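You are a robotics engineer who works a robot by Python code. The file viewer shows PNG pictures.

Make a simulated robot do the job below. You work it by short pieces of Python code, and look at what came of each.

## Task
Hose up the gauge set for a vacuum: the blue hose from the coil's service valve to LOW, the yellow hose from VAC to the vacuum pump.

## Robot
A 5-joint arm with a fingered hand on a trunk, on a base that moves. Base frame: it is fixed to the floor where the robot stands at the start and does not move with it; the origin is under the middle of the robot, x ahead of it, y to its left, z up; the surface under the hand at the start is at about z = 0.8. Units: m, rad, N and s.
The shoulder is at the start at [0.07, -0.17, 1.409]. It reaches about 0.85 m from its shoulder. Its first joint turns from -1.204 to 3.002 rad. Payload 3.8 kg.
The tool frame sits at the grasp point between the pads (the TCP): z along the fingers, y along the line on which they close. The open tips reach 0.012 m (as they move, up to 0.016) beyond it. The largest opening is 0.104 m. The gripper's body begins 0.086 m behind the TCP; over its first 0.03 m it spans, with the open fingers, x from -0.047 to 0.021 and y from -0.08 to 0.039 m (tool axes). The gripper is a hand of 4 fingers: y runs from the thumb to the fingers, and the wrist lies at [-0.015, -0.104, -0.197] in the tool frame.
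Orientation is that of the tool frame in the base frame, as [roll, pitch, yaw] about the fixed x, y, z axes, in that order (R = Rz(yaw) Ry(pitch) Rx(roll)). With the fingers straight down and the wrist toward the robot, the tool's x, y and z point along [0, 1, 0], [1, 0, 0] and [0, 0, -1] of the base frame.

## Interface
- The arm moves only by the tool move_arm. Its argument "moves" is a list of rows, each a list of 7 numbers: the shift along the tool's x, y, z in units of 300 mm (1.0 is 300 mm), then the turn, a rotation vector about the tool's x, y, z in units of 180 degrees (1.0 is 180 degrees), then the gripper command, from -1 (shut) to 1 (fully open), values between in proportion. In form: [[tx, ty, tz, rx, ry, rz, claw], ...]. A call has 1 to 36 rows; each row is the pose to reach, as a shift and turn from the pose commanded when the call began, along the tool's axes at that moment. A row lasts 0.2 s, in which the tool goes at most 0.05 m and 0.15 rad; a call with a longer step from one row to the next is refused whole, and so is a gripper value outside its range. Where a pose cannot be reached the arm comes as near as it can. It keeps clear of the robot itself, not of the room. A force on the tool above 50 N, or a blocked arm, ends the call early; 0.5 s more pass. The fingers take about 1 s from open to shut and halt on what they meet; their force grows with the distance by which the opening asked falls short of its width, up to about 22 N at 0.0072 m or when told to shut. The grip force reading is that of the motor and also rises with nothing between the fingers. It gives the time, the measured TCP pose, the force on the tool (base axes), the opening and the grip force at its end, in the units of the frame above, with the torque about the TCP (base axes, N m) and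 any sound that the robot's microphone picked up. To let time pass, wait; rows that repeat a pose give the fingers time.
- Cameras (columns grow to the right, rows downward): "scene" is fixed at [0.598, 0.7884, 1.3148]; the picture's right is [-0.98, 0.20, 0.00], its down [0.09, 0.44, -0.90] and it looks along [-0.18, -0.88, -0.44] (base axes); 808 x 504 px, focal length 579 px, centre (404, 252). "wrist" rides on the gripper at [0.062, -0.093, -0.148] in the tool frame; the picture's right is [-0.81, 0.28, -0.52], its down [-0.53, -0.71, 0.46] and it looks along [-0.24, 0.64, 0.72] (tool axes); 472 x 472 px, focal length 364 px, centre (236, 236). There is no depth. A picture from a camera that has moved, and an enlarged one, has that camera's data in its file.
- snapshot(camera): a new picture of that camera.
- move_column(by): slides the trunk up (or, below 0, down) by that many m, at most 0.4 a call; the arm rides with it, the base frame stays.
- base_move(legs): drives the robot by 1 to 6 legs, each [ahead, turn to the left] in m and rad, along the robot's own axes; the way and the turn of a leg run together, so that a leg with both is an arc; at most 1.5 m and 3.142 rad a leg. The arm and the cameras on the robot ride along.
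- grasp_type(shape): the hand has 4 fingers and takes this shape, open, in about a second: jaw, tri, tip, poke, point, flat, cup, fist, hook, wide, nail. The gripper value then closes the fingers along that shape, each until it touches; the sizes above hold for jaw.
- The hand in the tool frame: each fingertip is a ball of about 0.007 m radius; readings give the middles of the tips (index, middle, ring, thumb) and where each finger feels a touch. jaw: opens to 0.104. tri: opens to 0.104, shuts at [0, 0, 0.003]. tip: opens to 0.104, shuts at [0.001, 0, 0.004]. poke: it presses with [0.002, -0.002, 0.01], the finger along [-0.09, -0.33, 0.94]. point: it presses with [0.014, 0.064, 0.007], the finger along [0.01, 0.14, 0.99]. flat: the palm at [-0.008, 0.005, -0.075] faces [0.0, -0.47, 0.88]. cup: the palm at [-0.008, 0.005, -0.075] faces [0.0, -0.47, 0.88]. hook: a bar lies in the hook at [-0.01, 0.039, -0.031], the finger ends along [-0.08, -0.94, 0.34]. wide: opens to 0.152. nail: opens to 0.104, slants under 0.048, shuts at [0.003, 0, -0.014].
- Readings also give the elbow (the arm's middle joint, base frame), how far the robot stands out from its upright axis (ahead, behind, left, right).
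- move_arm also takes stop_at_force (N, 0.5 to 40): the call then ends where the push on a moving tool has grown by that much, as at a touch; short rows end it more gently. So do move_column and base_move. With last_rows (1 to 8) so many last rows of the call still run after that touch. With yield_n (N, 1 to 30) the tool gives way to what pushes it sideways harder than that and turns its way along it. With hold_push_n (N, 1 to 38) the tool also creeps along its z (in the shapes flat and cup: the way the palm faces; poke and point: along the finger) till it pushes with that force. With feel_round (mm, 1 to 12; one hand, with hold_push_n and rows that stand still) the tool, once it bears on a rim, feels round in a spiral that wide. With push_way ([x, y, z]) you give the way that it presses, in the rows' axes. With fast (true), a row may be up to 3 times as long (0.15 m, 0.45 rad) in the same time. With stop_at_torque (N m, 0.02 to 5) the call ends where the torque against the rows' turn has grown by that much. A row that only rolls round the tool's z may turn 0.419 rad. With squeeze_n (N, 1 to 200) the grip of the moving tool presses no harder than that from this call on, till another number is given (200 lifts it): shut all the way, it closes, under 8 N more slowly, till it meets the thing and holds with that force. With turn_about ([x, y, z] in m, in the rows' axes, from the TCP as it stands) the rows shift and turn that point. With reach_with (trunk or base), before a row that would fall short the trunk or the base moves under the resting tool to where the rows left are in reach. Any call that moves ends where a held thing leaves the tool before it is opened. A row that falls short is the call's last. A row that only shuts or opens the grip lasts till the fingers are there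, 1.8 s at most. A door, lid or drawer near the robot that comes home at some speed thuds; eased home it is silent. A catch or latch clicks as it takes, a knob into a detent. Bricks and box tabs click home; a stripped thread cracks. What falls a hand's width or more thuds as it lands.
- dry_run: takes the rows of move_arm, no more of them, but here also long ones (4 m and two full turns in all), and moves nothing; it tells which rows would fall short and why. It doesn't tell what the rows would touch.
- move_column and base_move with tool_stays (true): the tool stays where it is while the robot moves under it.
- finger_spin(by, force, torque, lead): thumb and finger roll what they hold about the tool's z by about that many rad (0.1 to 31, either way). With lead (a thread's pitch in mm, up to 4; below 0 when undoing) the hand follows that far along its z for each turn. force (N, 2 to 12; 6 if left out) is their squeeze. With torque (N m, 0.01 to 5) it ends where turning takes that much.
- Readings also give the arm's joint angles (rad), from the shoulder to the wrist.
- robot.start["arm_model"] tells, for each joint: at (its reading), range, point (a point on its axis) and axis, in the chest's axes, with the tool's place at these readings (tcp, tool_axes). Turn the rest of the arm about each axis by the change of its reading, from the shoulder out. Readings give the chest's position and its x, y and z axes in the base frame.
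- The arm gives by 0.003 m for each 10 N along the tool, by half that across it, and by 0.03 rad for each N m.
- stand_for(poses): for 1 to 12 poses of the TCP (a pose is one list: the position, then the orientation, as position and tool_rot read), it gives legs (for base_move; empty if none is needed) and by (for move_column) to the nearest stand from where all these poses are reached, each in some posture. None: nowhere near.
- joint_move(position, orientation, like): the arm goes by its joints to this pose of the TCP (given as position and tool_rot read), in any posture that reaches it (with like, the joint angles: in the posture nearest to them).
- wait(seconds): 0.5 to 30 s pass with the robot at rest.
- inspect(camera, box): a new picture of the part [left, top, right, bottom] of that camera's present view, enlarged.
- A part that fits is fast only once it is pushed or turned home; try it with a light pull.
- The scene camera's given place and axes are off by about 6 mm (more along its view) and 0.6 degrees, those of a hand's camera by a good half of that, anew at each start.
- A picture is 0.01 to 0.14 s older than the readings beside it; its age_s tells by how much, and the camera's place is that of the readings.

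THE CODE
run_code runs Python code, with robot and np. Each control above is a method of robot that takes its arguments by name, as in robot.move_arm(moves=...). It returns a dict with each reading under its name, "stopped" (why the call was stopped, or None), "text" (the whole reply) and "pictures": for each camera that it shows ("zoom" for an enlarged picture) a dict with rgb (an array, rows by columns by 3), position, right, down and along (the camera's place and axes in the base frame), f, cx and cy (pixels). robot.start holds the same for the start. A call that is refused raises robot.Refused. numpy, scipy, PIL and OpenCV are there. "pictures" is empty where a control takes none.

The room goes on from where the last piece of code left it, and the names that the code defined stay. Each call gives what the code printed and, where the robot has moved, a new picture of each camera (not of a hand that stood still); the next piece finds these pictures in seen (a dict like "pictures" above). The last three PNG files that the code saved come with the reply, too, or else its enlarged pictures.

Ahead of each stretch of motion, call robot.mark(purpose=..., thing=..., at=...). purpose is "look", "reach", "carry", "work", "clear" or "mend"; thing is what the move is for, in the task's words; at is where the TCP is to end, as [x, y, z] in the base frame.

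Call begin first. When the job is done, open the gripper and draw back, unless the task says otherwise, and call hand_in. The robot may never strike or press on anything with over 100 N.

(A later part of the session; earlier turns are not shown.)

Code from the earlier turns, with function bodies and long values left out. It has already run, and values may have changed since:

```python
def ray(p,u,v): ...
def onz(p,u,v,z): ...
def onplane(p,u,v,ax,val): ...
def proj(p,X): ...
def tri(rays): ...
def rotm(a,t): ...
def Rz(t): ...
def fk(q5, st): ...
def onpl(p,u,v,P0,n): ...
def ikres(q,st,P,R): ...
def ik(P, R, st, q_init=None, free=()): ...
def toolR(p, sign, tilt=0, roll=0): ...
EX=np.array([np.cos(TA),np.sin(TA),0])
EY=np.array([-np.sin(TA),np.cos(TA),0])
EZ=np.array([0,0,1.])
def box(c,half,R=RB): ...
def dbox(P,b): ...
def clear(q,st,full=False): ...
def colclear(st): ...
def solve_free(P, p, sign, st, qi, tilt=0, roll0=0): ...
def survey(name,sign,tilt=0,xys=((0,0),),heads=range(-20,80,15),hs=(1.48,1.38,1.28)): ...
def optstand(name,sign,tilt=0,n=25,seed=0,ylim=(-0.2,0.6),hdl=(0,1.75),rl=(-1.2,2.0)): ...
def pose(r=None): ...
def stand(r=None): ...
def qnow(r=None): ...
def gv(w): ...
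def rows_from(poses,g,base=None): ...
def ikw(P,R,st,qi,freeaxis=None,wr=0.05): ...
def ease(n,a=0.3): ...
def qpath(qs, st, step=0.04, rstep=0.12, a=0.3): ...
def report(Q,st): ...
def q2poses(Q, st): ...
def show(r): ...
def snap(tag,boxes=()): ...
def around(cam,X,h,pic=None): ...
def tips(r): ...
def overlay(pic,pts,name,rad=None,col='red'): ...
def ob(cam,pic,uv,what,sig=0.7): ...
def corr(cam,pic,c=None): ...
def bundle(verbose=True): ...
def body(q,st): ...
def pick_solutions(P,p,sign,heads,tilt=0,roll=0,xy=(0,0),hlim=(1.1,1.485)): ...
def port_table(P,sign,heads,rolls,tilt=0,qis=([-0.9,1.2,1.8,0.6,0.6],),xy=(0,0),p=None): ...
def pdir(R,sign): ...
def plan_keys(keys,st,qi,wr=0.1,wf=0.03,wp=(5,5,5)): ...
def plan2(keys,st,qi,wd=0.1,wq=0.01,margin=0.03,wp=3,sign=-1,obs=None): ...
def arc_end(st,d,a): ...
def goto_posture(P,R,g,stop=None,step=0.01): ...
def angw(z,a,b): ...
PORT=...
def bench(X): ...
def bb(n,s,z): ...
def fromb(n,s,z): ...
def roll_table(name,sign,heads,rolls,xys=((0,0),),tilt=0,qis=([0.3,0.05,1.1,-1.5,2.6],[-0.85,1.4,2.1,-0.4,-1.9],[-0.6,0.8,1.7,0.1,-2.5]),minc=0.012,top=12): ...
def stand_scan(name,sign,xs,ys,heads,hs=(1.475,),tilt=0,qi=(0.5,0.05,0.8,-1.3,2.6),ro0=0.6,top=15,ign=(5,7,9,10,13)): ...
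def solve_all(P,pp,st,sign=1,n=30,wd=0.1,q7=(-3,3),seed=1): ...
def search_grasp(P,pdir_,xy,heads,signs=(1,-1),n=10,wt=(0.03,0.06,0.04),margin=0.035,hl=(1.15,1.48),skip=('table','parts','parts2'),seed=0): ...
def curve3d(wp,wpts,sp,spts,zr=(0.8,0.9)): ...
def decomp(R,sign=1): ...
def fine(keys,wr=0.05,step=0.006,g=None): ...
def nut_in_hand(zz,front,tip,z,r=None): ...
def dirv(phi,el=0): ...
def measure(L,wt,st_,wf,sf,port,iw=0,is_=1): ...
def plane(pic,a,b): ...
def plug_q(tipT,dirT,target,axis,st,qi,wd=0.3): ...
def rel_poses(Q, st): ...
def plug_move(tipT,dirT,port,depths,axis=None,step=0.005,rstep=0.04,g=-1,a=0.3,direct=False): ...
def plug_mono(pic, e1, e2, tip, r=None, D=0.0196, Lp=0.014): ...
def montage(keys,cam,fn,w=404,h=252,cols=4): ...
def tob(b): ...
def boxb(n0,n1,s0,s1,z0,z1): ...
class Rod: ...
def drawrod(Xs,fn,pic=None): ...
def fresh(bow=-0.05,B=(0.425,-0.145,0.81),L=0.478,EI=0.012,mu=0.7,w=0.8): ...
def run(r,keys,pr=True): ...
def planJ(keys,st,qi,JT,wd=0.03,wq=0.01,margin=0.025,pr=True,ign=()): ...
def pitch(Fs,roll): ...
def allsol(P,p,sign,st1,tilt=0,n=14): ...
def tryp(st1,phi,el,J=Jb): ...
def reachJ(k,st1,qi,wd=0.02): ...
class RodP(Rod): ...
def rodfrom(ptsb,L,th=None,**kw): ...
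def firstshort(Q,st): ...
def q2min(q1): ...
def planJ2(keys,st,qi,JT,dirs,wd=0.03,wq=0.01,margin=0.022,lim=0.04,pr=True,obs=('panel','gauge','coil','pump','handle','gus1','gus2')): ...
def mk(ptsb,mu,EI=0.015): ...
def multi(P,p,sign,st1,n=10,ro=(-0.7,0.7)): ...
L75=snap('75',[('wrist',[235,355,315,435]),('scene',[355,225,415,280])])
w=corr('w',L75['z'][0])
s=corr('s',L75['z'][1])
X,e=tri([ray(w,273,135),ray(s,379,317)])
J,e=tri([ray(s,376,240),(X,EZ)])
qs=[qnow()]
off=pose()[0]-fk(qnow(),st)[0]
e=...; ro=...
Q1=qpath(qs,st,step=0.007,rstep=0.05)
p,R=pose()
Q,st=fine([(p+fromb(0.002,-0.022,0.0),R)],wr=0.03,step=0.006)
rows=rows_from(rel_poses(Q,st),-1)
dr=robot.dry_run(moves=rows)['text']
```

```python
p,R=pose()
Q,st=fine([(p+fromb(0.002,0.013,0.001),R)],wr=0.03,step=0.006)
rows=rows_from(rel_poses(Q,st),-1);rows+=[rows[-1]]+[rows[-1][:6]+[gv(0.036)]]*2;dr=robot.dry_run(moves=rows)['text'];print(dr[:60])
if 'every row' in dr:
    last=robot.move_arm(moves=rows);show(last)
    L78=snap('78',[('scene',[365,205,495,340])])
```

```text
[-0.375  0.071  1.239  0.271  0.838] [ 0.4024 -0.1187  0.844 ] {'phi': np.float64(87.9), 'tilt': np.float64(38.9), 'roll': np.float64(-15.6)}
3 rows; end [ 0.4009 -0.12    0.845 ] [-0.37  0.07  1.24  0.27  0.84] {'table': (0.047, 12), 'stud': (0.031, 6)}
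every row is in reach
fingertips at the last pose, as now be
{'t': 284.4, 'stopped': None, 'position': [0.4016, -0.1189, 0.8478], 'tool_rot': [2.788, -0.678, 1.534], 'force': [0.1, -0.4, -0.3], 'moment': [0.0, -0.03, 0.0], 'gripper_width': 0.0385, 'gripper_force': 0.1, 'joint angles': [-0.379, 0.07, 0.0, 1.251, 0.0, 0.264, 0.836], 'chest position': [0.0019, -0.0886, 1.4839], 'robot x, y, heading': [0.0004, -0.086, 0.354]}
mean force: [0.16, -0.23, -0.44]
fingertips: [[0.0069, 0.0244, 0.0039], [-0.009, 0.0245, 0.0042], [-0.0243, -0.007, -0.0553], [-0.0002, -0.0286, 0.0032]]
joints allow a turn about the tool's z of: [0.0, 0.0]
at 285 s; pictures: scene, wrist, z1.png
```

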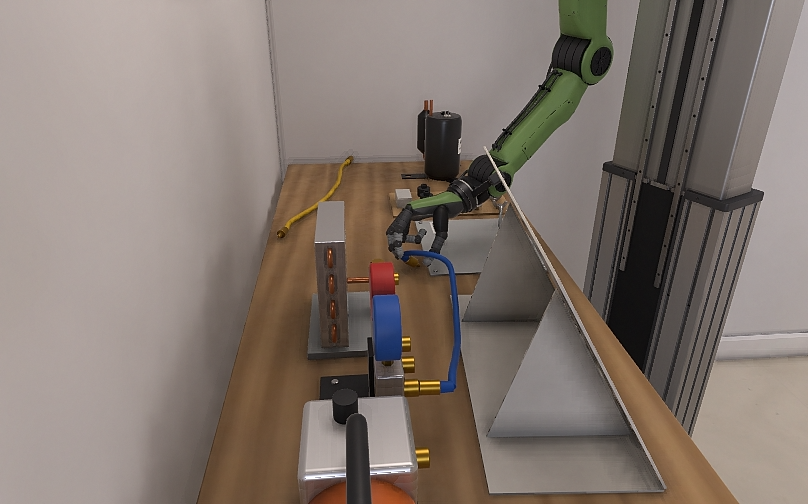

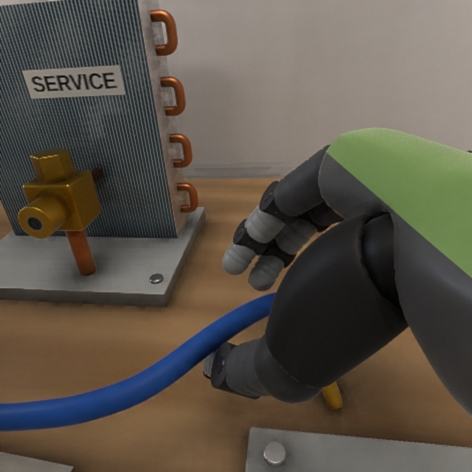

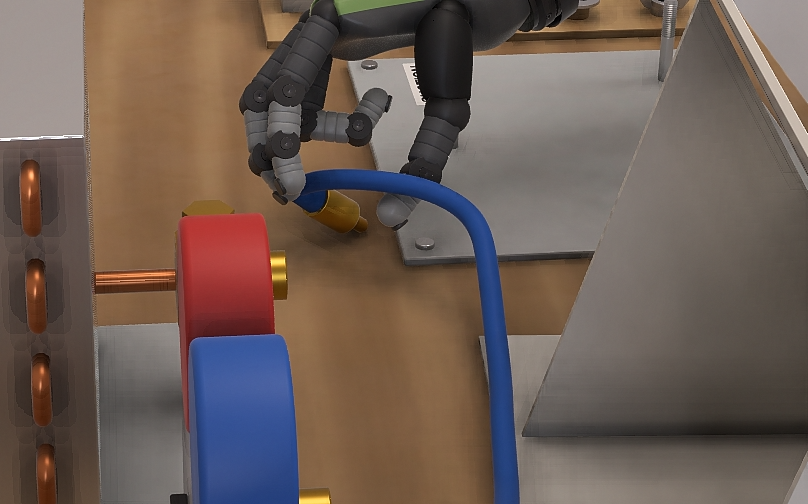

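```python
L79=snap('79',[('scene',[390,235,470,290]),('wrist',[170,270,370,450]),('scene',[410,240,500,400])])
```

```text
at 285 s; pictures: z1.png, z2.png, z3.png
```

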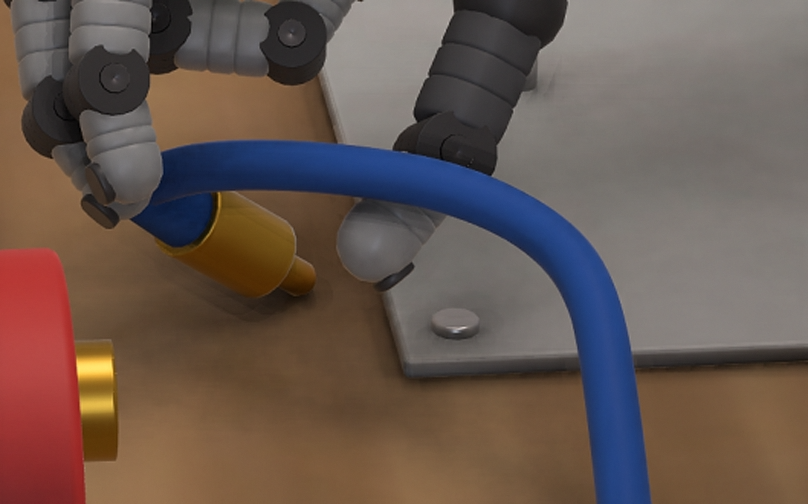

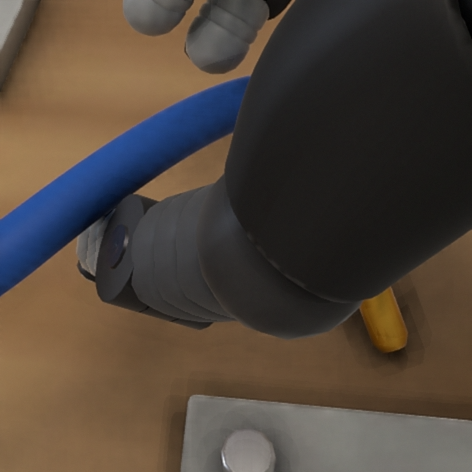

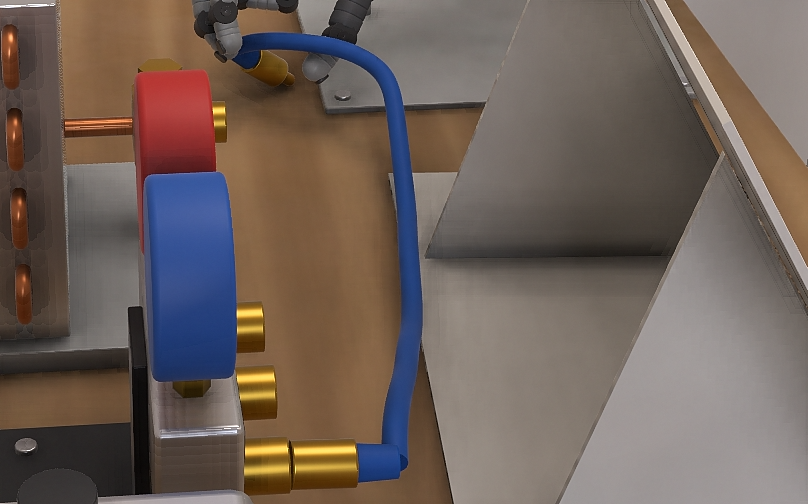

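```python
w=corr('w',L79['z'][1]);s=corr('s',L79['z'][0]);p,R=pose()
T,e=tri([ray(w,392,342),ray(s,305,281)]);print('tip',bench(T),e)
# joint: on the scene ray, 0.0555 from the tip
o,dv=ray(s,148,203);b=dv@(T-o);dd=b*b-((T-o)@(T-o)-0.0555**2)
for sg in(-1,1): J=o+dv*(b+sg*np.sqrt(max(dd,0)));print('joint',bench(J),'tool',(R.T@(J-p)).round(3))
wf=corr('w',L79['w']);sf=corr('s',L79['s'])
HB3=curve3d(wf,[(270,306),(245,314),(220,332),(190,353),(160,375),(120,397),(80,410),(40,415),(5,417)],sf,[(406,258),(412,253),(422,253),(432,255),(441,258),(448,264),(451,272),(453,285),(455,300),(457,320),(458,340),(455,360),(452,380)],zr=(0.8,0.9))
print(np.array([bench(x) for x in HB3]).round(3));print(np.array([R.T@(x-p) for x in HB3]).round(3))
```

```text
tip [ 0.3934 -0.1231  0.8018] [8.071375944148329e-05, 8.071375944160215e-05]
joint [ 0.4286 -0.0964  0.8353] tool [-0.023  0.016  0.003]
joint [ 0.4216 -0.1707  0.7974] tool [-0.104  0.011 -0.017]
[ 0.4031 -0.1318  0.8445] 0.1
[ 0.3907 -0.1201  0.8512] 0.0
[ 0.3783 -0.1097  0.8528] 0.0
[ 0.3667 -0.0986  0.8535] 0.1
[ 0.357  -0.0885  0.8528] 0.1
[ 0.35   -0.0747  0.8498] 0.1
[ 0.3481 -0.0591  0.8452] 0.1
[ 0.3502 -0.0406  0.8391] 0.1
[ 0.3532 -0.0224  0.8334] 0.1
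[[ 0.414 -0.09   0.844]
 [ 0.401 -0.08   0.851]
 [ 0.387 -0.071  0.853]
 [ 0.375 -0.061  0.854]
 [ 0.364 -0.052  0.853]
 [ 0.356 -0.039  0.85 ]
 [ 0.352 -0.024  0.845]
 [ 0.352 -0.005  0.839]
 [ 0.354  0.013  0.833]]
[[-0.012  0.004 -0.004]
 [ 0.001 -0.009 -0.007]
 [ 0.01  -0.023 -0.007]
 [ 0.018 -0.036 -0.005]
 [ 0.026 -0.048 -0.003]
 [ 0.034 -0.059  0.005]
 [ 0.043 -0.066  0.017]
 [ 0.054 -0.07   0.032]
 [ 0.065 -0.073  0.048]]
at 285 s; pictures: none, as the robot has not moved
```

```python
p,R=pose();pK=p.copy()
Q,st=fine([(p+fromb(0.012,-0.002,0.02),R),(p+fromb(0.03,0.002,0.031),R),(p+fromb(0.05,0.008,0.033),R)],wr=0.03,step=0.006)
rows=rows_from(rel_poses(Q,st),gv(0.036));dr=robot.dry_run(moves=rows)['text'];print(dr[:60])
if 'every row' in dr:
    robot.mark(purpose='mend',thing='blue hose',at=[float(v) for v in p+fromb(0.05,0.008,0.033)])
    last=robot.move_arm(moves=rows+[rows[-1]]*2);show(last)
    L80=snap('80',[('scene',[360,215,460,300]),('wrist',[170,270,370,470])])
```

```text
[-0.4    0.091  1.356  0.18   0.858] [ 0.4133 -0.1221  0.8678] {'phi': np.float64(88.0), 'tilt': np.float64(38.9), 'roll': np.float64(-15.6)}
[-0.378  0.103  1.392  0.122  0.869] [ 0.4316 -0.1199  0.8788] {'phi': np.float64(87.9), 'tilt': np.float64(38.8), 'roll': np.float64(-15.7)}
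[-0.33   0.106  1.371  0.095  0.872] [ 0.4522 -0.116   0.8808] {'phi': np.float64(87.7), 'tilt': np.float64(38.7), 'roll': np.float64(-15.7)}
15 rows; end [ 0.4516 -0.1165  0.8801] [-0.33  0.11  1.37  0.1   0.87] {'table': (0.051, 12), 'stud': (0.04, 6)}
every row is in reach
fingertips at the last pose, as now be
{'t': 288.6, 'stopped': None, 'position': [0.4537, -0.1159, 0.8779], 'tool_rot': [2.784, -0.678, 1.533], 'force': [-0.5, 0.4, -0.5], 'moment': [0.03, -0.03, 0.0], 'gripper_width': 0.0355, 'gripper_force': 0.0, 'joint angles': [-0.325, 0.106, 0.0, 1.361, 0.0, 0.101, 0.873], 'chest position': [0.0019, -0.0886, 1.4839], 'robot x, y, heading': [0.0003, -0.086, 0.354]}
mean force: [0.02, -0.4, -0.55]
fingertips: [[0.0069, 0.0244, 0.0039], [-0.009, 0.0245, 0.0042], [-0.0243, -0.007, -0.0553], [0.0005, -0.0243, 0.0027]]
joints allow a turn about the tool's z of: [0.0, 0.0]
at 290 s; pictures: scene, wrist, z1.png, z2.png
```

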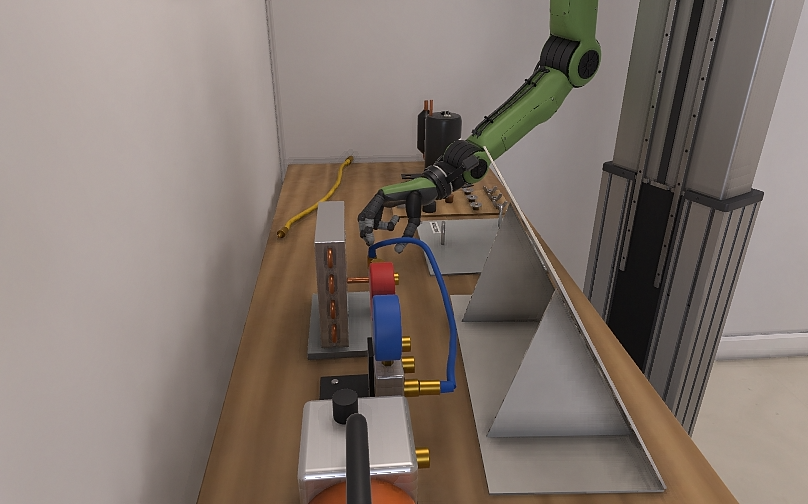

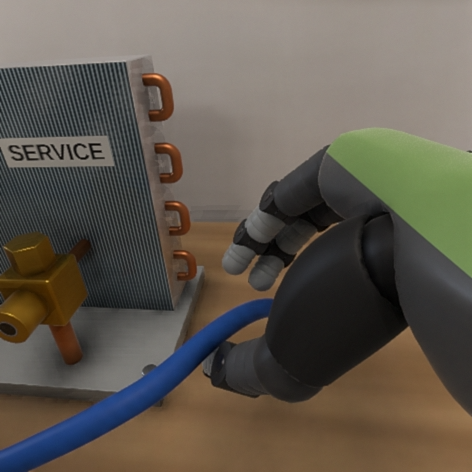

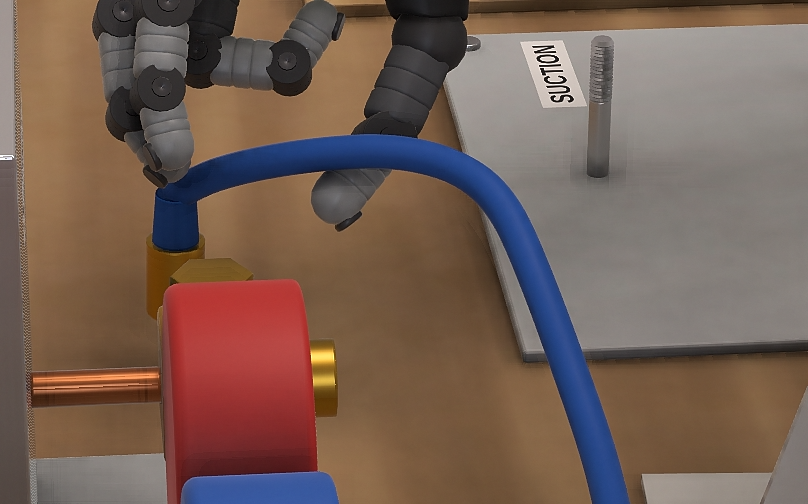

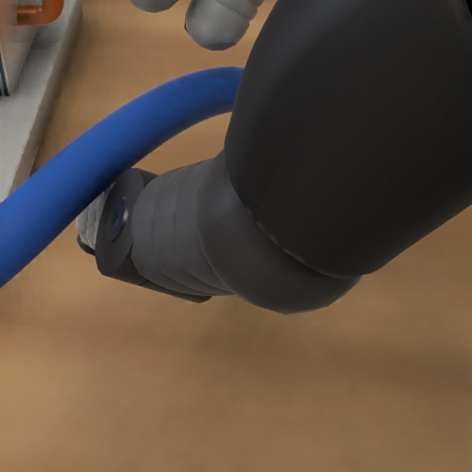

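```python
s=corr('s',L80['z'][0])
for sv in (-0.08,-0.088,-0.096): print(bench(onpl(s,176,192,fromb(0,sv,0),EY)))
print(bench(pose()[0]), 0.0178/angw(s,(146,270),(205,250)))
```

```text
[ 0.4844 -0.08    0.8658]
[ 0.4842 -0.088   0.8619]
[ 0.4839 -0.096   0.858 ]
[ 0.4631 -0.0695  0.8779] 0.9846156481527935
at 290 s; pictures: none, as the robot has not moved
```

```python
p,R=pose()
Q,st=fine([(fromb(0.451,-0.069,0.868),R),(fromb(0.430,-0.071,0.862),R),(fromb(0.410,-0.073,0.848),R),(fromb(0.399,-0.074,0.828),R)],wr=0.03,step=0.006)
rows=rows_from(rel_poses(Q,st),gv(0.036));dr=robot.dry_run(moves=rows)['text'];print(dr[:260])
if 'every row' in dr and min(clear(q,st) for q in Q)>0.015:
    robot.mark(purpose='mend',thing='blue hose',at=[float(v) for v in fromb(0.399,-0.074,0.828)])
    last=robot.move_arm(moves=rows+[rows[-1]]*2);show(last)
    L81=snap('81',[('scene',[370,225,470,310]),('wrist',[170,230,370,430])])
```

```text
[-0.333  0.092  1.323  0.148  0.858] [ 0.4417 -0.1142  0.868 ] {'phi': np.float64(87.8), 'tilt': np.float64(38.8), 'roll': np.float64(-15.8)}
[-0.369  0.077  1.32   0.188  0.843] [ 0.4206 -0.1141  0.862 ] {'phi': np.float64(88.0), 'tilt': np.float64(38.9), 'roll': np.float64(-15.7)}
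[-0.383  0.059  1.261  0.26   0.826] [ 0.4005 -0.114   0.848 ] {'phi': np.float64(88.1), 'tilt': np.float64(39.0), 'roll': np.float64(-15.7)}
[-0.356  0.047  1.144  0.35   0.814] [ 0.3895 -0.1139  0.828 ] {'phi': np.float64(88.1), 'tilt': np.float64(39.0), 'roll': np.float64(-15.7)}
19 rows; end [ 0.3883 -0.1144  0.8289] [-0.36  0.05  1.14  0.35  0.81] {'stud': (0.031, 6), 'table': (0.031, 12), 'stud3': (0.059, 0)}
every row is in reach
fingertips at the last pose, as now bent (base frame): [[0.414, -0.111, 0.838], [0.413, -0.125, 0.827], [0.362, -0.163, 0.851], [0.366, -0.105, 0.82]]
{'t': 294.8, 'stopped': None, 'position': [0.3894, -0.1131, 0.8297], 'tool_rot': [2.785, -0.679, 1.54], 'force': [-0.6, -0.9, -0.2], 'moment': [-0.03, 0.02, -0.01], 'gripper_width': 0.0356, 'gripper_force': 0.1, 'joint angles': [-0.358, 0.047, 0.0, 1.147, 0.0, 0.349, 0.812], 'chest position': [0.0018, -0.0886, 1.4839], 'robot x, y, heading': [0.0003, -0.086, 0.354]}
mean force: [-0.12, -0.6, -0.53]
fingertips: [[0.0069, 0.0244, 0.0039], [-0.009, 0.0245, 0.0042], [-0.0243, -0.007, -0.0553], [0.0001, -0.0265, 0.0027]]
joints allow a turn about the tool's z of: [0.0, 0.0]
at 295 s; pictures: scene, wrist, z1.png, z2.png
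```

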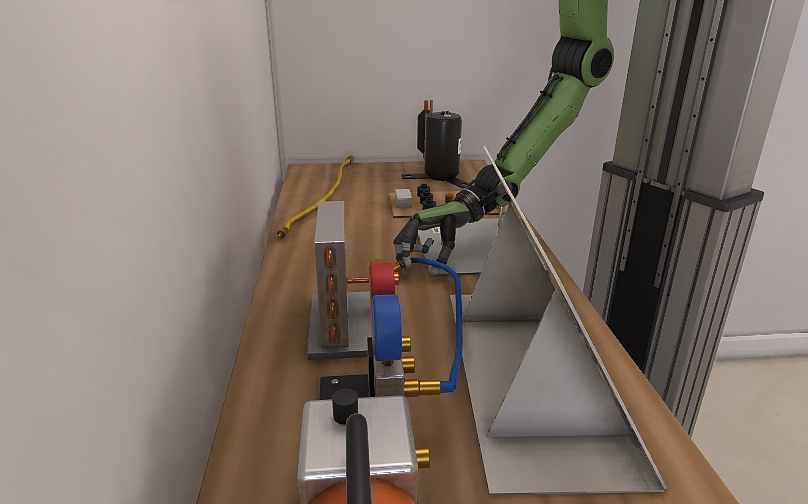

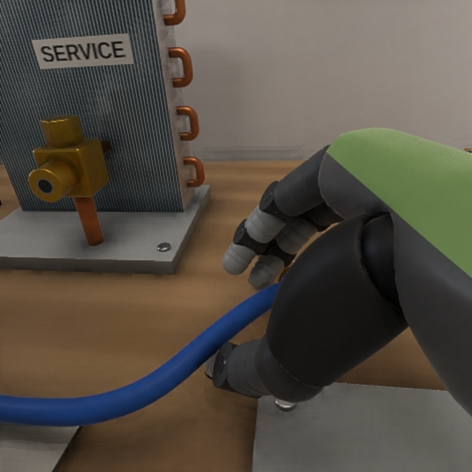

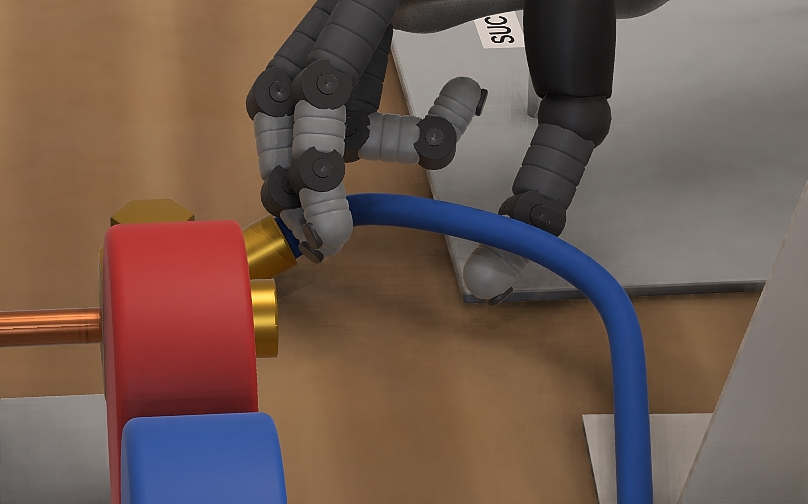

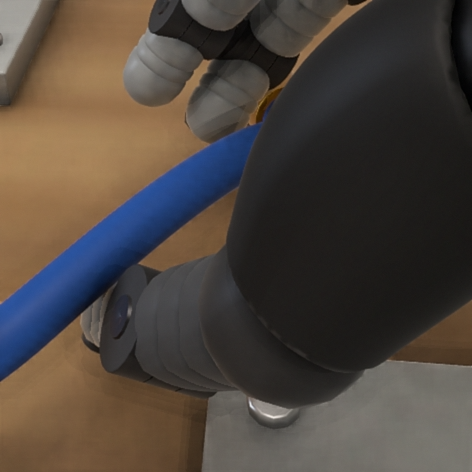

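```python
p,R=pose()
Q,st=fine([(p+fromb(-0.003,-0.005,0.003),R),(p+fromb(-0.006,-0.012,0.014),R),(p+fromb(-0.006,-0.025,0.06),R)],wr=0.03,step=0.006)
n=len(Q);gs=np.minimum(gv(0.08),gv(0.036)+np.arange(1,n+1)*0.2)
rows=rows_from(rel_poses(Q,st),gs);dr=robot.dry_run(moves=rows)['text'];print(n,dr[:60],[bench(fk(q,st)[0]-p).round(3).tolist() for q in Q[:7]])
if 'every row' in dr:
    robot.mark(purpose='mend',thing='blue hose',at=[float(v) for v in p+fromb(-0.006,-0.025,0.06)])
    last=robot.move_arm(moves=rows);show(last)
    L82=snap('82',[('scene',[370,225,480,320]),('wrist',[120,300,360,472])])
```

```text
[-0.377  0.054  1.171  0.344  0.819] [ 0.3859 -0.1178  0.8327] {'phi': np.float64(88.2), 'tilt': np.float64(38.9), 'roll': np.float64(-15.8)}
[-0.418  0.069  1.247  0.31   0.834] [ 0.3822 -0.1244  0.8437] {'phi': np.float64(88.3), 'tilt': np.float64(38.9), 'roll': np.float64(-15.8)}
[-0.53   0.119  1.507  0.162  0.883] [ 0.3809 -0.1374  0.8897] {'phi': np.float64(88.8), 'tilt': np.float64(39.2), 'roll': np.float64(-15.5)}
15 rows; end [ 0.3791 -0.1387  0.8892] [-0.53  0.12  1.51  0.16  0.88] {'table': (0.032, 12), 'stud': (0.028, 6), 'stud3': (0.06, 0)}
15 every row is in reach
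fingertips at the last pose, as now be [[-0.002, -0.003, 0.0], [-0.004, -0.005, 0.001], [-0.005, -0.008, 0.004], [-0.007, -0.011, 0.008], [-0.008, -0.013, 0.013], [-0.008, -0.016, 0.018], [-0.009, -0.018, 0.024]]
{'t': 298.4, 'stopped': None, 'position': [0.3812, -0.1392, 0.8883], 'tool_rot': [2.795, -0.684, 1.547], 'force': [-0.4, -0.3, 0.5], 'moment': [0.01, 0.01, -0.01], 'gripper_width': 0.0791, 'gripper_force': 0.0, 'joint angles': [-0.529, 0.122, 0.0, 1.508, 0.0, 0.155, 0.887], 'chest position': [0.0018, -0.0887, 1.484], 'robot x, y, heading': [0.0003, -0.086, 0.354]}
fingertips: [[0.0092, 0.047, 0.0032], [-0.0088, 0.0466, 0.004], [-0.0243, -0.007, -0.0553], [0.0, -0.0485, 0.0032]]
joints allow a turn about the tool's z of: [0.0, 0.0]
at 298 s; pictures: scene, wrist, z1.png, z2.png
```

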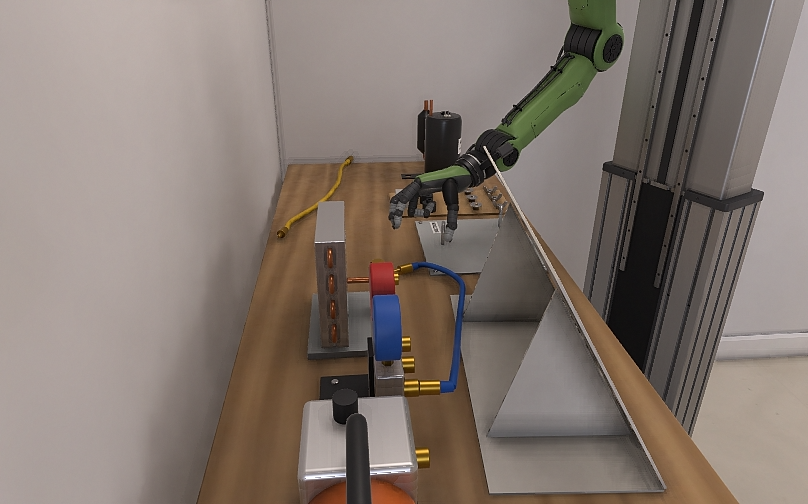

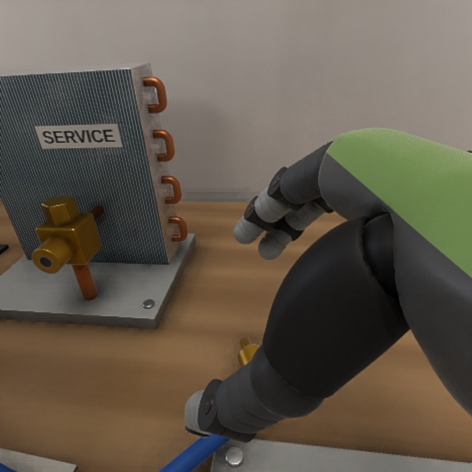

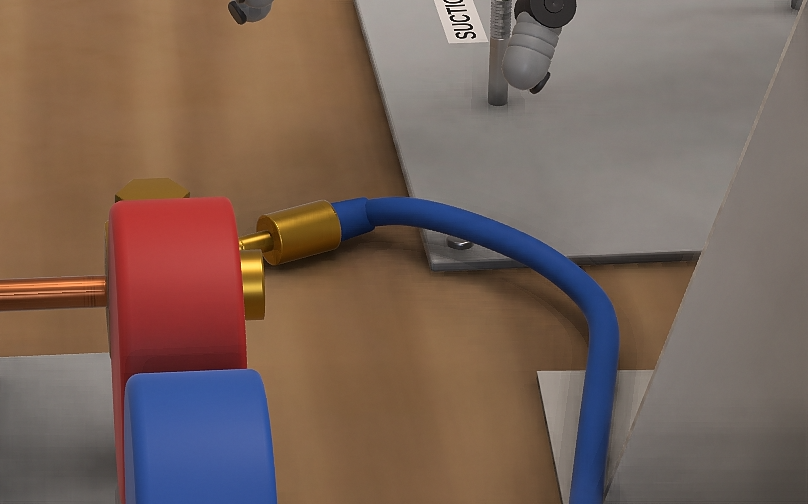

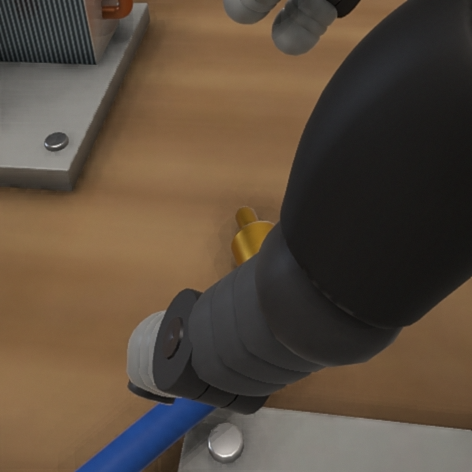

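```python
w=corr('w',L82['z'][1]);s=corr('s',L82['z'][0])
T,e=tri([ray(w,245,214),ray(s,239,246)]);F_,e2=tri([ray(w,253,243),ray(s,272,240)]);print('tip',bench(T),e[0],'front',bench(F_),e2[0],np.linalg.norm(T-F_))
def onsph(pic,px,C,r):
    o,dv=ray(pic,*px);b=dv@(C-o);dd=b*b-((C-o)@(C-o)-r*r);return [o+dv*(b+sg*np.sqrt(max(dd,0))) for sg in(-1,1)]
for J in onsph(s,(368,214),T,0.0555):
    d=(T-J)/0.0555;print('joint',bench(J),'phi',np.degrees(np.arctan2(d[1],d[0])).round(1),'el',np.degrees(np.arcsin(d[2])).round(1))
```

```text
tip [ 0.4447 -0.092   0.8094] 0.0006465741615398355 front [ 0.4327 -0.0964  0.8086] 0.00046450478822013117 0.012837100524770453
joint [ 0.4027 -0.0649  0.8335] phi -38.7 el -25.7
joint [ 0.396  -0.1182  0.8052] phi 22.5 el 4.4
at 298 s; pictures: none, as the robot has not moved
```

```python
st=stand();Pn=fromb(0.4125,-0.104,0.8125)
for d_ in (0,-0.06,-0.12):
  for tn in (20,26,32,38):
    s_=np.array([*arc_end(st,d_,np.radians(tn))[:3],1.483])
    q1,ro1,e1=solve_free(PORT['SV']-EX*0.042,EX,1,s_,np.array([0.1,0.2,1.3,-1.6,2.4]),0,0.4)
    q1b,ro1b,e1b=solve_free(PORT['SV']-EX*0.021,EX,1,s_,q1,0,ro1)
    t=f'{d_} {tn} {s_[:2].round(3)} hd {np.degrees(s_[2]):.0f} col {colclear(s_):.3f} SV roll {np.degrees(ro1):.0f} c {clear(q1,s_):.3f} {clear(q1b,s_):.3f} q4 {q1[3]:.2f}|'
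    for roll in (0,5,10):
        q,s2_,e=ik(Pn,toolR(dirv(17),1,0,np.radians(roll)),s_,np.array([-0.2,0.4,1.6,-1.7,2.0]),free=(3,));t+=f' r{roll}: h {s2_[3]:.3f} e {e:.3f} c {clear(q,s2_,True).get("panel",(9,))[0]}'
    print(t)
```

```text
0 20 [ 0.002 -0.089] hd 40 col 0.062 SV roll 32 c 0.012 0.022 q4 -1.56| r0: h 1.304 e 0.059 c 9 r5: h 1.305 e 0.038 c 0.057 r10: h 1.304 e 0.017 c 0.05
0 26 [ 0.002 -0.089] hd 46 col 0.050 SV roll 26 c 0.011 0.020 q4 -1.65| r0: h 1.316 e 0.038 c 0.046 r5: h 1.314 e 0.017 c 0.039 r10: h 1.329 e 0.000 c 0.035
0 32 [ 0.002 -0.089] hd 52 col 0.035 SV roll 19 c 0.010 0.018 q4 -1.75| r0: h 1.326 e 0.017 c 0.031 r5: h 1.336 e 0.000 c 0.026 r10: h 1.418 e 0.000 c 0.035
0 38 [ 0.002 -0.089] hd 58 col 0.021 SV roll 10 c 0.009 0.017 q4 -1.86| r0: h 1.347 e 0.000 c 0.02 r5: h 1.417 e 0.000 c 0.026 r10: h 1.495 e 0.000 c 0.035
-0.06 20 [-0.05  -0.119] hd 40 col 0.111 SV roll 31 c 0.012 0.023 q4 -1.55| r0: h 1.305 e 0.063 c 9 r5: h 1.306 e 0.041 c 0.059 r10: h 1.306 e 0.020 c 0.053
-0.06 26 [-0.048 -0.121] hd 46 col 0.096 SV roll 25 c 0.012 0.020 q4 -1.63| r0: h 1.319 e 0.041 c 0.048 r5: h 1.318 e 0.020 c 0.041 r10: h 1.326 e 0.000 c 0.035
-0.06 32 [-0.046 -0.124] hd 52 col 0.079 SV roll 18 c 0.010 0.019 q4 -1.73| r0: h 1.332 e 0.019 c 0.032 r5: h 1.338 e 0.000 c 0.026 r10: h 1.427 e 0.000 c 0.035
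-0.06 38 [-0.044 -0.126] hd 58 col 0.063 SV roll 10 c 0.010 0.020 q4 -1.82| r0: h 1.353 e 0.000 c 0.02 r5: h 1.429 e 0.000 c 0.026 r10: h 1.510 e 0.000 c 0.035
-0.12 20 [-0.101 -0.149] hd 40 col 0.159 SV roll 31 c 0.015 0.027 q4 -1.49| r0: h 1.295 e 0.069 c 9 r5: h 1.297 e 0.047 c 9 r10: h 1.297 e 0.024 c 0.057
-0.12 26 [-0.098 -0.154] hd 46 col 0.142 SV roll 25 c 0.015 0.026 q4 -1.57| r0: h 1.311 e 0.046 c 0.05 r5: h 1.311 e 0.024 c 0.044 r10: h 1.310 e 0.002 c 0.037
-0.12 32 [-0.094 -0.159] hd 52 col 0.123 SV roll 19 c 0.016 0.026 q4 -1.65| r0: h 1.326 e 0.023 c 0.034 r5: h 1.325 e 0.001 c 0.026 r10: h 1.419 e 0.000 c 0.035
-0.12 38 [-0.089 -0.163] hd 58 col 0.105 SV roll 11 c 0.014 0.026 q4 -1.73| r0: h 1.341 e 0.000 c 0.02 r5: h 1.424 e 0.000 c 0.026 r10: h 1.507 e 0.000 c 0.035
at 298 s; pictures: none, as the robot has not moved
```

```python
st=stand()
for d_,tn in [(-0.12,36),(-0.15,36),(-0.15,39),(-0.18,38)]:
    s_=np.array([*arc_end(st,d_,np.radians(tn))[:3],1.483])
    q1,ro1,e1=solve_free(PORT['SV']-EX*0.042,EX,1,s_,np.array([0.1,0.2,1.3,-1.6,2.4]),0,0.4)
    q1b,ro1b,e1b=solve_free(PORT['SV']-EX*0.008,EX,1,s_,q1,0,ro1)
    t=f'{d_} {tn} {s_[:2].round(3)} hd {np.degrees(s_[2]):.0f} SV roll {np.degrees(ro1):.0f} c {clear(q1,s_):.3f} {clear(q1b,s_):.3f} q {q1.round(2)} {q1b.round(2)}|'
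    for roll in (2,5):
        q,s2_,e=ik(Pn,toolR(dirv(17),1,0,np.radians(roll)),s_,np.array([-0.2,0.4,1.6,-1.7,2.0]),free=(3,));t+=f' r{roll}: h {s2_[3]:.3f} e {e:.3f} c {clear(q,s2_,True).get("panel",(9,))[0]}'
    print(t)
```

```text
-0.12 36 [-0.091 -0.162] hd 56 SV roll 14 c 0.015 0.018 q [ 0.28  0.23  1.07 -1.7   2.55] [ 0.38  0.27  0.9  -1.64  2.51]| r2: h 1.339 e 0.000 c 0.022 r5: h 1.392 e 0.000 c 0.026
-0.15 36 [-0.114 -0.18 ] hd 56 SV roll 15 c 0.018 0.017 q [ 0.38  0.24  0.92 -1.63  2.53] [ 0.49  0.27  0.71 -1.54  2.48]| r2: h 1.329 e 0.001 c 0.022 r5: h 1.381 e 0.000 c 0.026
-0.15 39 [-0.111 -0.183] hd 59 SV roll 11 c 0.017 0.018 q [ 0.39  0.26  0.88 -1.66  2.56] [ 0.5   0.3   0.68 -1.57  2.51]| r2: h 1.380 e 0.000 c 0.022 r5: h 1.430 e 0.000 c 0.026
-0.18 38 [-0.135 -0.2  ] hd 58 SV roll 14 c 0.023 0.017 q [ 0.5   0.26  0.71 -1.55  2.52] [ 0.65  0.3   0.42 -1.39  2.47]| r2: h 1.344 e 0.000 c 0.022 r5: h 1.400 e 0.000 c 0.026
at 298 s; pictures: none, as the robot has not moved
```

```python
st=stand();leg=[-0.15,float(np.radians(39))];sF=np.array([*arc_end(st,*leg)[:3],st[3]])
qP,s2_,e=ik(Pn,toolR(dirv(17),1,0,np.radians(4)),sF,np.array([-0.2,0.4,1.6,-1.7,2.0]),free=(3,));print(qP.round(3),s2_,e,fk(qP,st)[0])
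w_=[clear(qP,np.array([*arc_end(st,leg[0]*t,leg[1]*t)[:3],st[3]]),True) for t in np.linspace(0,1,7)];print(w_)
qm=(qnow()+qP)/2+np.array([0,0,0.18,0,0])
Q=qpath([qnow(),qm,qP],st,step=0.04,rstep=0.13);report(Q,st);print([bench(fk(q,st)[0]).round(3).tolist() for q in Q[::3]])
rows=rows_from(rel_poses(Q,st),gv(0.036));dr=robot.dry_run(moves=rows)['text'];print(dr[:60])
```

```text
[-0.082  0.436  1.419 -1.719  2.259] [-0.1114 -0.1827  1.0336  1.4134] 4.647613797858228e-12 [ 0.4228 -0.3812  0.8831]
[{}, {}, {}, {}, {}, {'panel': (0.051, 0)}, {'panel': (0.014, 0)}]
20 rows; end [ 0.4228 -0.3812  0.8831] [-0.08  0.44  1.42 -1.72  2.26] {}
[[0.399, -0.1, 0.89], [0.436, -0.105, 0.894], [0.473, -0.133, 0.889], [0.491, -0.18, 0.883], [0.49, -0.239, 0.875], [0.475, -0.299, 0.876], [0.461, -0.332, 0.882]]
every row is in reach
fingertips at the last pose, as now be
at 298 s; pictures: scene, wrist
```

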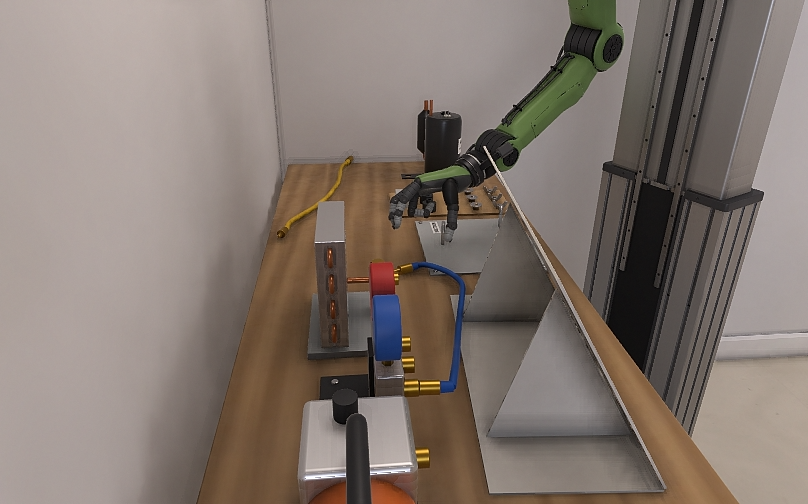

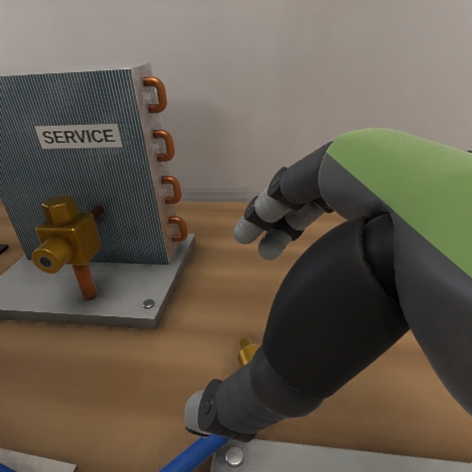

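```python
qP2=qP+np.array([0,0.07,0,0,0]);print(clear(qP2,sF,True))
Q=qpath([qnow(),qm,qP2],st,step=0.04,rstep=0.13);report(Q,st)
rows=rows_from(rel_poses(Q,st),gv(0.036));dr=robot.dry_run(moves=rows)['text'];print(dr[:60])
if 'every row' in dr:
    robot.mark(purpose='reach',thing='blue hose, second end',at=[float(v) for v in Pn])
    last=robot.move_arm(moves=rows);show(last)
    last=robot.base_move(legs=[leg]);show(last)
    L83=snap('83',[around('wrist',fromb(0.421,-0.101,0.81),60),('scene',[370,225,480,320])])
```

```text
{'panel': (0.043, 0)}
20 rows; end [ 0.438  -0.4182  0.902 ] [-0.08  0.51  1.42 -1.72  2.26] {}
every row is in reach
fingertips at the last pose, as now be
{'t': 302.8, 'stopped': None, 'position': [0.4402, -0.4168, 0.9028], 'tool_rot': [-3.124, -0.048, -0.38], 'force': [-0.4, 0.0, 0.6], 'moment': [-0.01, 0.03, 0.03], 'gripper_width': 0.036, 'gripper_force': 0.0, 'joint angles': [-0.086, 0.506, 0.0, 1.431, 0.0, -1.73, 2.264], 'chest position': [0.0019, -0.0887, 1.4839], 'robot x, y, heading': [0.0003, -0.086, 0.354]}
fingertips: [[0.0091, 0.0239, 0.0034], [-0.0089, 0.0251, 0.0041], [-0.0243, -0.007, -0.0553], [0.0002, -0.0259, 0.0027]]
joints allow a turn about the tool's z of: [0.0, 0.0]
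{'t': 305.1, 'stopped': None, 'position': [0.4322, -0.1659, 0.9027], 'tool_rot': [-3.126, -0.048, 0.298], 'force': [0.0, -0.5, -0.7], 'moment': [-0.01, 0.0, 0.01], 'gripper_width': 0.036, 'gripper_force': 0.0, 'joint angles': [-0.084, 0.506, 0.0, 1.429, 0.0, -1.728, 2.262], 'chest position': [-0.113, -0.183, 1.4832], 'robot x, y, heading': [-0.1134, -0.1827, 1.026]}
fingertips: [[0.0091, 0.0239, 0.0034], [-0.0089, 0.0251, 0.0041], [-0.0243, -0.007, -0.0553], [0.0002, -0.0259, 0.0027]]
at 305 s; pictures: scene, wrist, z1.png, z2.png
```

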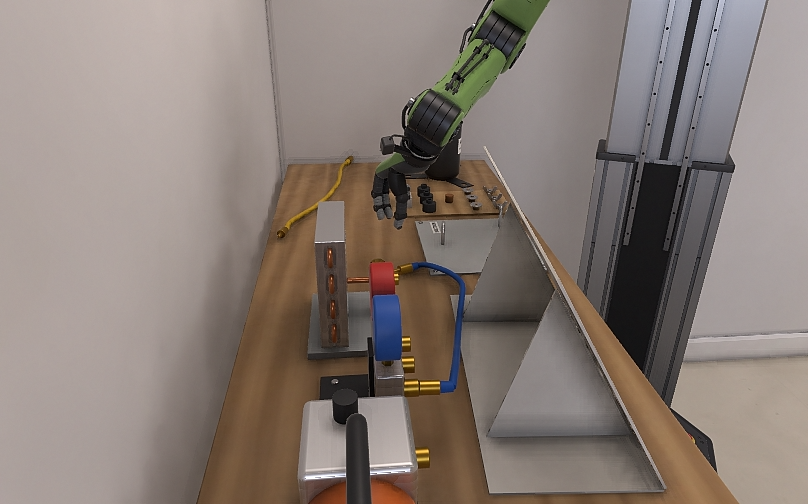

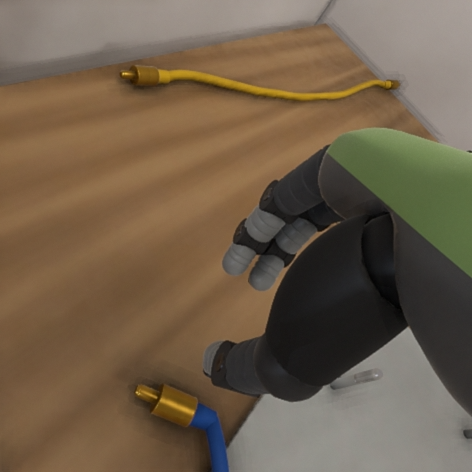

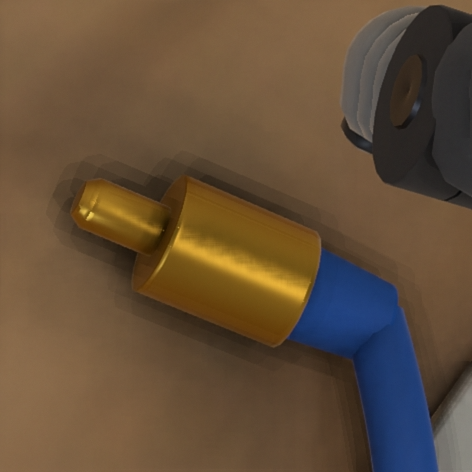

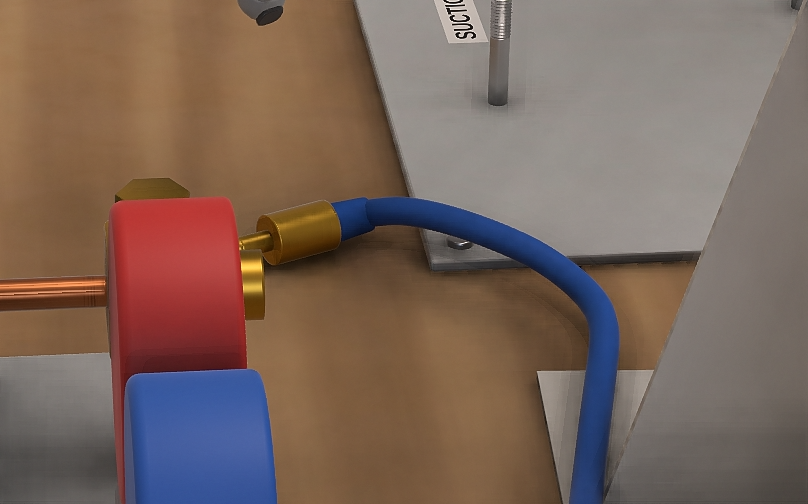

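```python
w=corr('w',L83['z'][0]);s=corr('s',L83['z'][1]);P3={}
for nm,a,b in [('tip',(82,208),(239,246)),('front',(160,233),(272,240)),('rear',(297,290),(328,226)),('joint',(380,325),(368,214))]:
    X,e=tri([ray(w,*a),ray(s,*b)]);P3[nm]=X;print(nm,bench(X),round(e[0]*1e3,1),'on z',bench(onz(w,*a,0.8097)))
d=P3['tip']-P3['joint'];print(np.linalg.norm(d));d/=np.linalg.norm(d);print(np.degrees(np.arctan2(d[1],d[0])),np.degrees(np.arcsin(d[2])),np.linalg.norm(P3['rear']-P3['joint']),np.linalg.norm(P3['rear']-P3['front']))
```

```text
tip [ 0.4452 -0.087   0.8116] 0.6 on z [ 0.4457 -0.0876  0.8097]
front [ 0.4334 -0.094   0.8095] 0.8 on z [ 0.4343 -0.0939  0.8097]
rear [ 0.4117 -0.1047  0.8084] 0.1 on z [ 0.4119 -0.1043  0.8097]
joint [ 0.3972 -0.1111  0.8089] 0.3 on z [ 0.3977 -0.1107  0.8097]
0.05384104289971828
20.80497887957397 2.8648571635494093 0.01587163152094609 0.024236314063247808
at 305 s; pictures: none, as the robot has not moved
```

```python
dv=dirv(20.5);edge=fromb(0.412,-0.1045,0.8097);Pn=edge+dv*0.004;Pn[2]=0.8135
st=stand();off=pose()[0]-fk(qnow(),st)[0]
qP,s2_,e=ik(Pn-off,toolR(dv,1,0,np.radians(4.5)),st,qnow(),free=(3,));print(qP.round(3),s2_,e,clear(qP,st,True),clear(qP,s2_,True))
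Q=qpath([qnow(),qP],st,step=0.015);report(Q,st)
rows=rows_from(rel_poses(Q,st),gv(0.033));dr=robot.dry_run(moves=rows)['text'];print(dr[:60])
```

```text
[-0.093  0.45   1.453 -1.711  2.204] [-0.113  -0.183   1.0291  1.4079] 3.5842609515963504e-12 {'panel': (0.018, 0)} {'panel': (0.024, 0), 'table': (0.036, 9)}
4 rows; end [ 0.4037 -0.1446  0.8893] [-0.09  0.45  1.45 -1.71  2.2 ] {'panel': (0.018, 0)}
every row is in reach
fingertips at the last pose, as now be
at 305 s; pictures: scene, wrist
```

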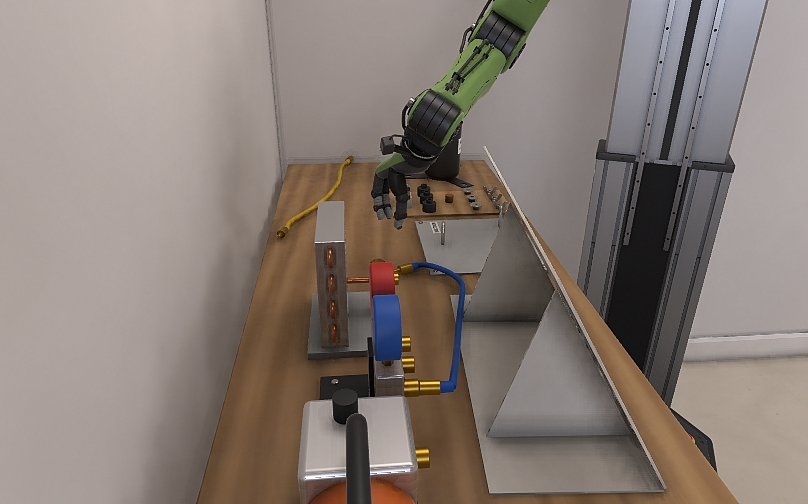

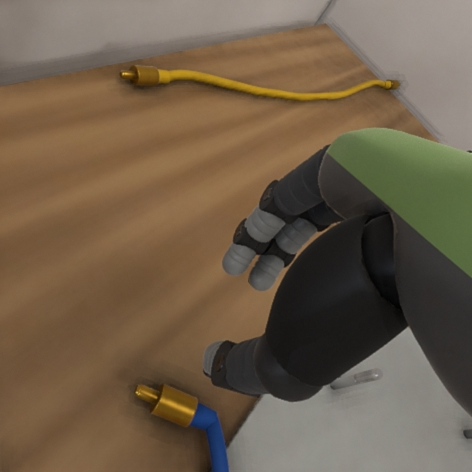

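```python
last=robot.move_arm(moves=rows);show(last)
last=robot.move_column(by=0.8225-pose()[0][2]);show(last)
L84=snap('84',[('wrist',[150,230,300,380]),('scene',[370,225,480,320])])
```

```text
{'t': 306.4, 'stopped': None, 'position': [0.4028, -0.1448, 0.8901], 'tool_rot': [-3.063, 0.0, 0.36], 'force': [-0.6, 0.1, 0.3], 'moment': [0.0, 0.0, 0.01], 'gripper_width': 0.0344, 'gripper_force': 0.1, 'joint angles': [-0.094, 0.45, 0.0, 1.457, 0.0, -1.712, 2.203], 'chest position': [-0.1129, -0.1824, 1.4831], 'robot x, y, heading': [-0.1134, -0.1826, 1.026]}
fingertips: [[0.0093, 0.023, 0.0043], [-0.0096, 0.0241, 0.004], [-0.0243, -0.007, -0.0553], [0.0001, -0.025, 0.003]]
joints allow a turn about the tool's z of: [0.0, 0.0]
{'t': 307.7, 'stopped': None, 'position': [0.4032, -0.1457, 0.8221], 'tool_rot': [-3.064, 0.0, 0.36], 'force': [0.1, -0.9, -0.6], 'moment': [0.0, -0.01, 0.03], 'gripper_width': 0.0342, 'gripper_force': 0.0, 'joint angles': [-0.096, 0.452, 0.0, 1.461, 0.0, -1.716, 2.204], 'chest position': [-0.1138, -0.1827, 1.416], 'robot x, y, heading': [-0.1134, -0.1826, 1.026]}
fingertips: [[0.0093, 0.023, 0.0043], [-0.0096, 0.0241, 0.004], [-0.0243, -0.007, -0.0553], [0.0001, -0.025, 0.003]]
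at 308 s; pictures: scene, wrist, z1.png, z2.png
```

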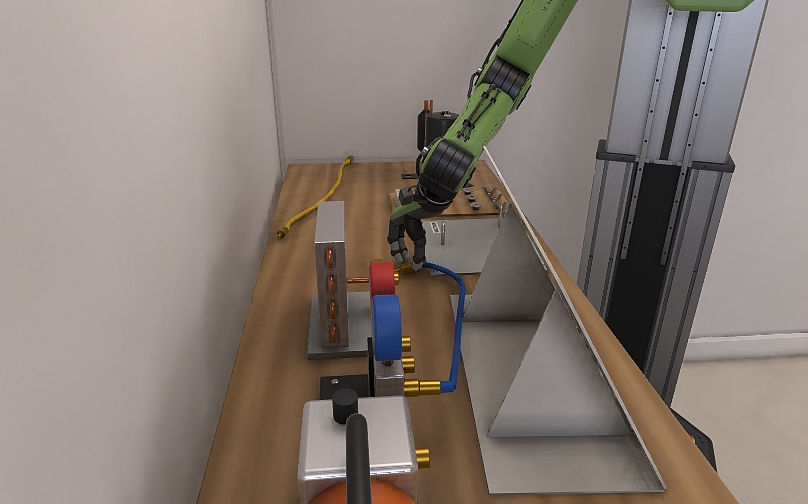

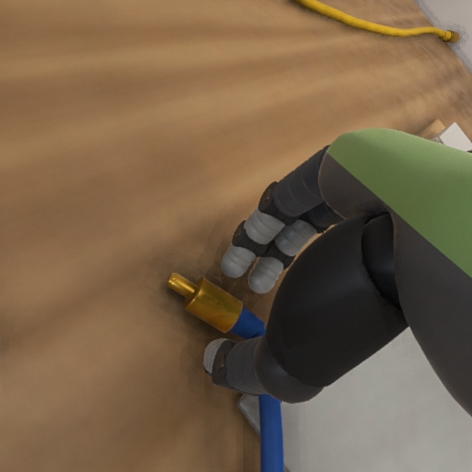

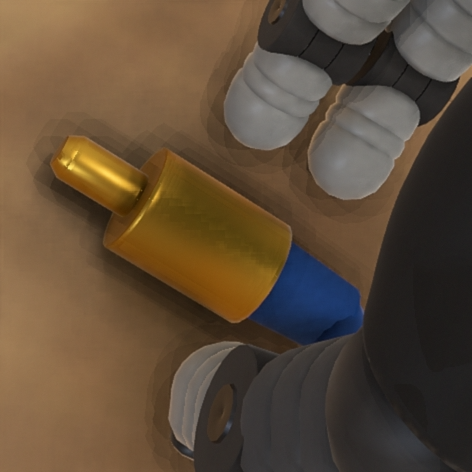

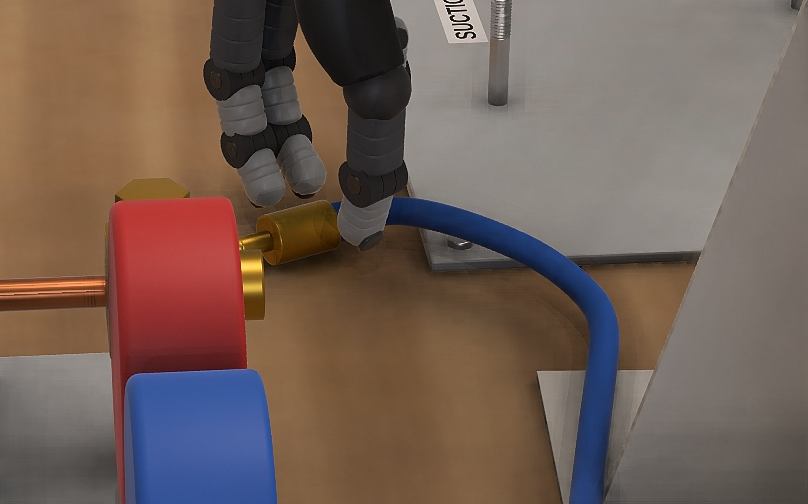

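```python
w=corr('w',L84['z'][0]);p,R=pose()
for nm,a in [('tip',(62,153)),('front',(135,197)),('rear',(266,275))]: print(nm,R.T@(onz(w,*a,0.8095)-(p-EZ*0.0087)))
```

```text
tip [ 0.0346 -0.0002  0.0039]
front [ 0.0211 -0.0005  0.004 ]
rear [-0.0044 -0.0009  0.004 ]
at 308 s; pictures: none, as the robot has not moved
```

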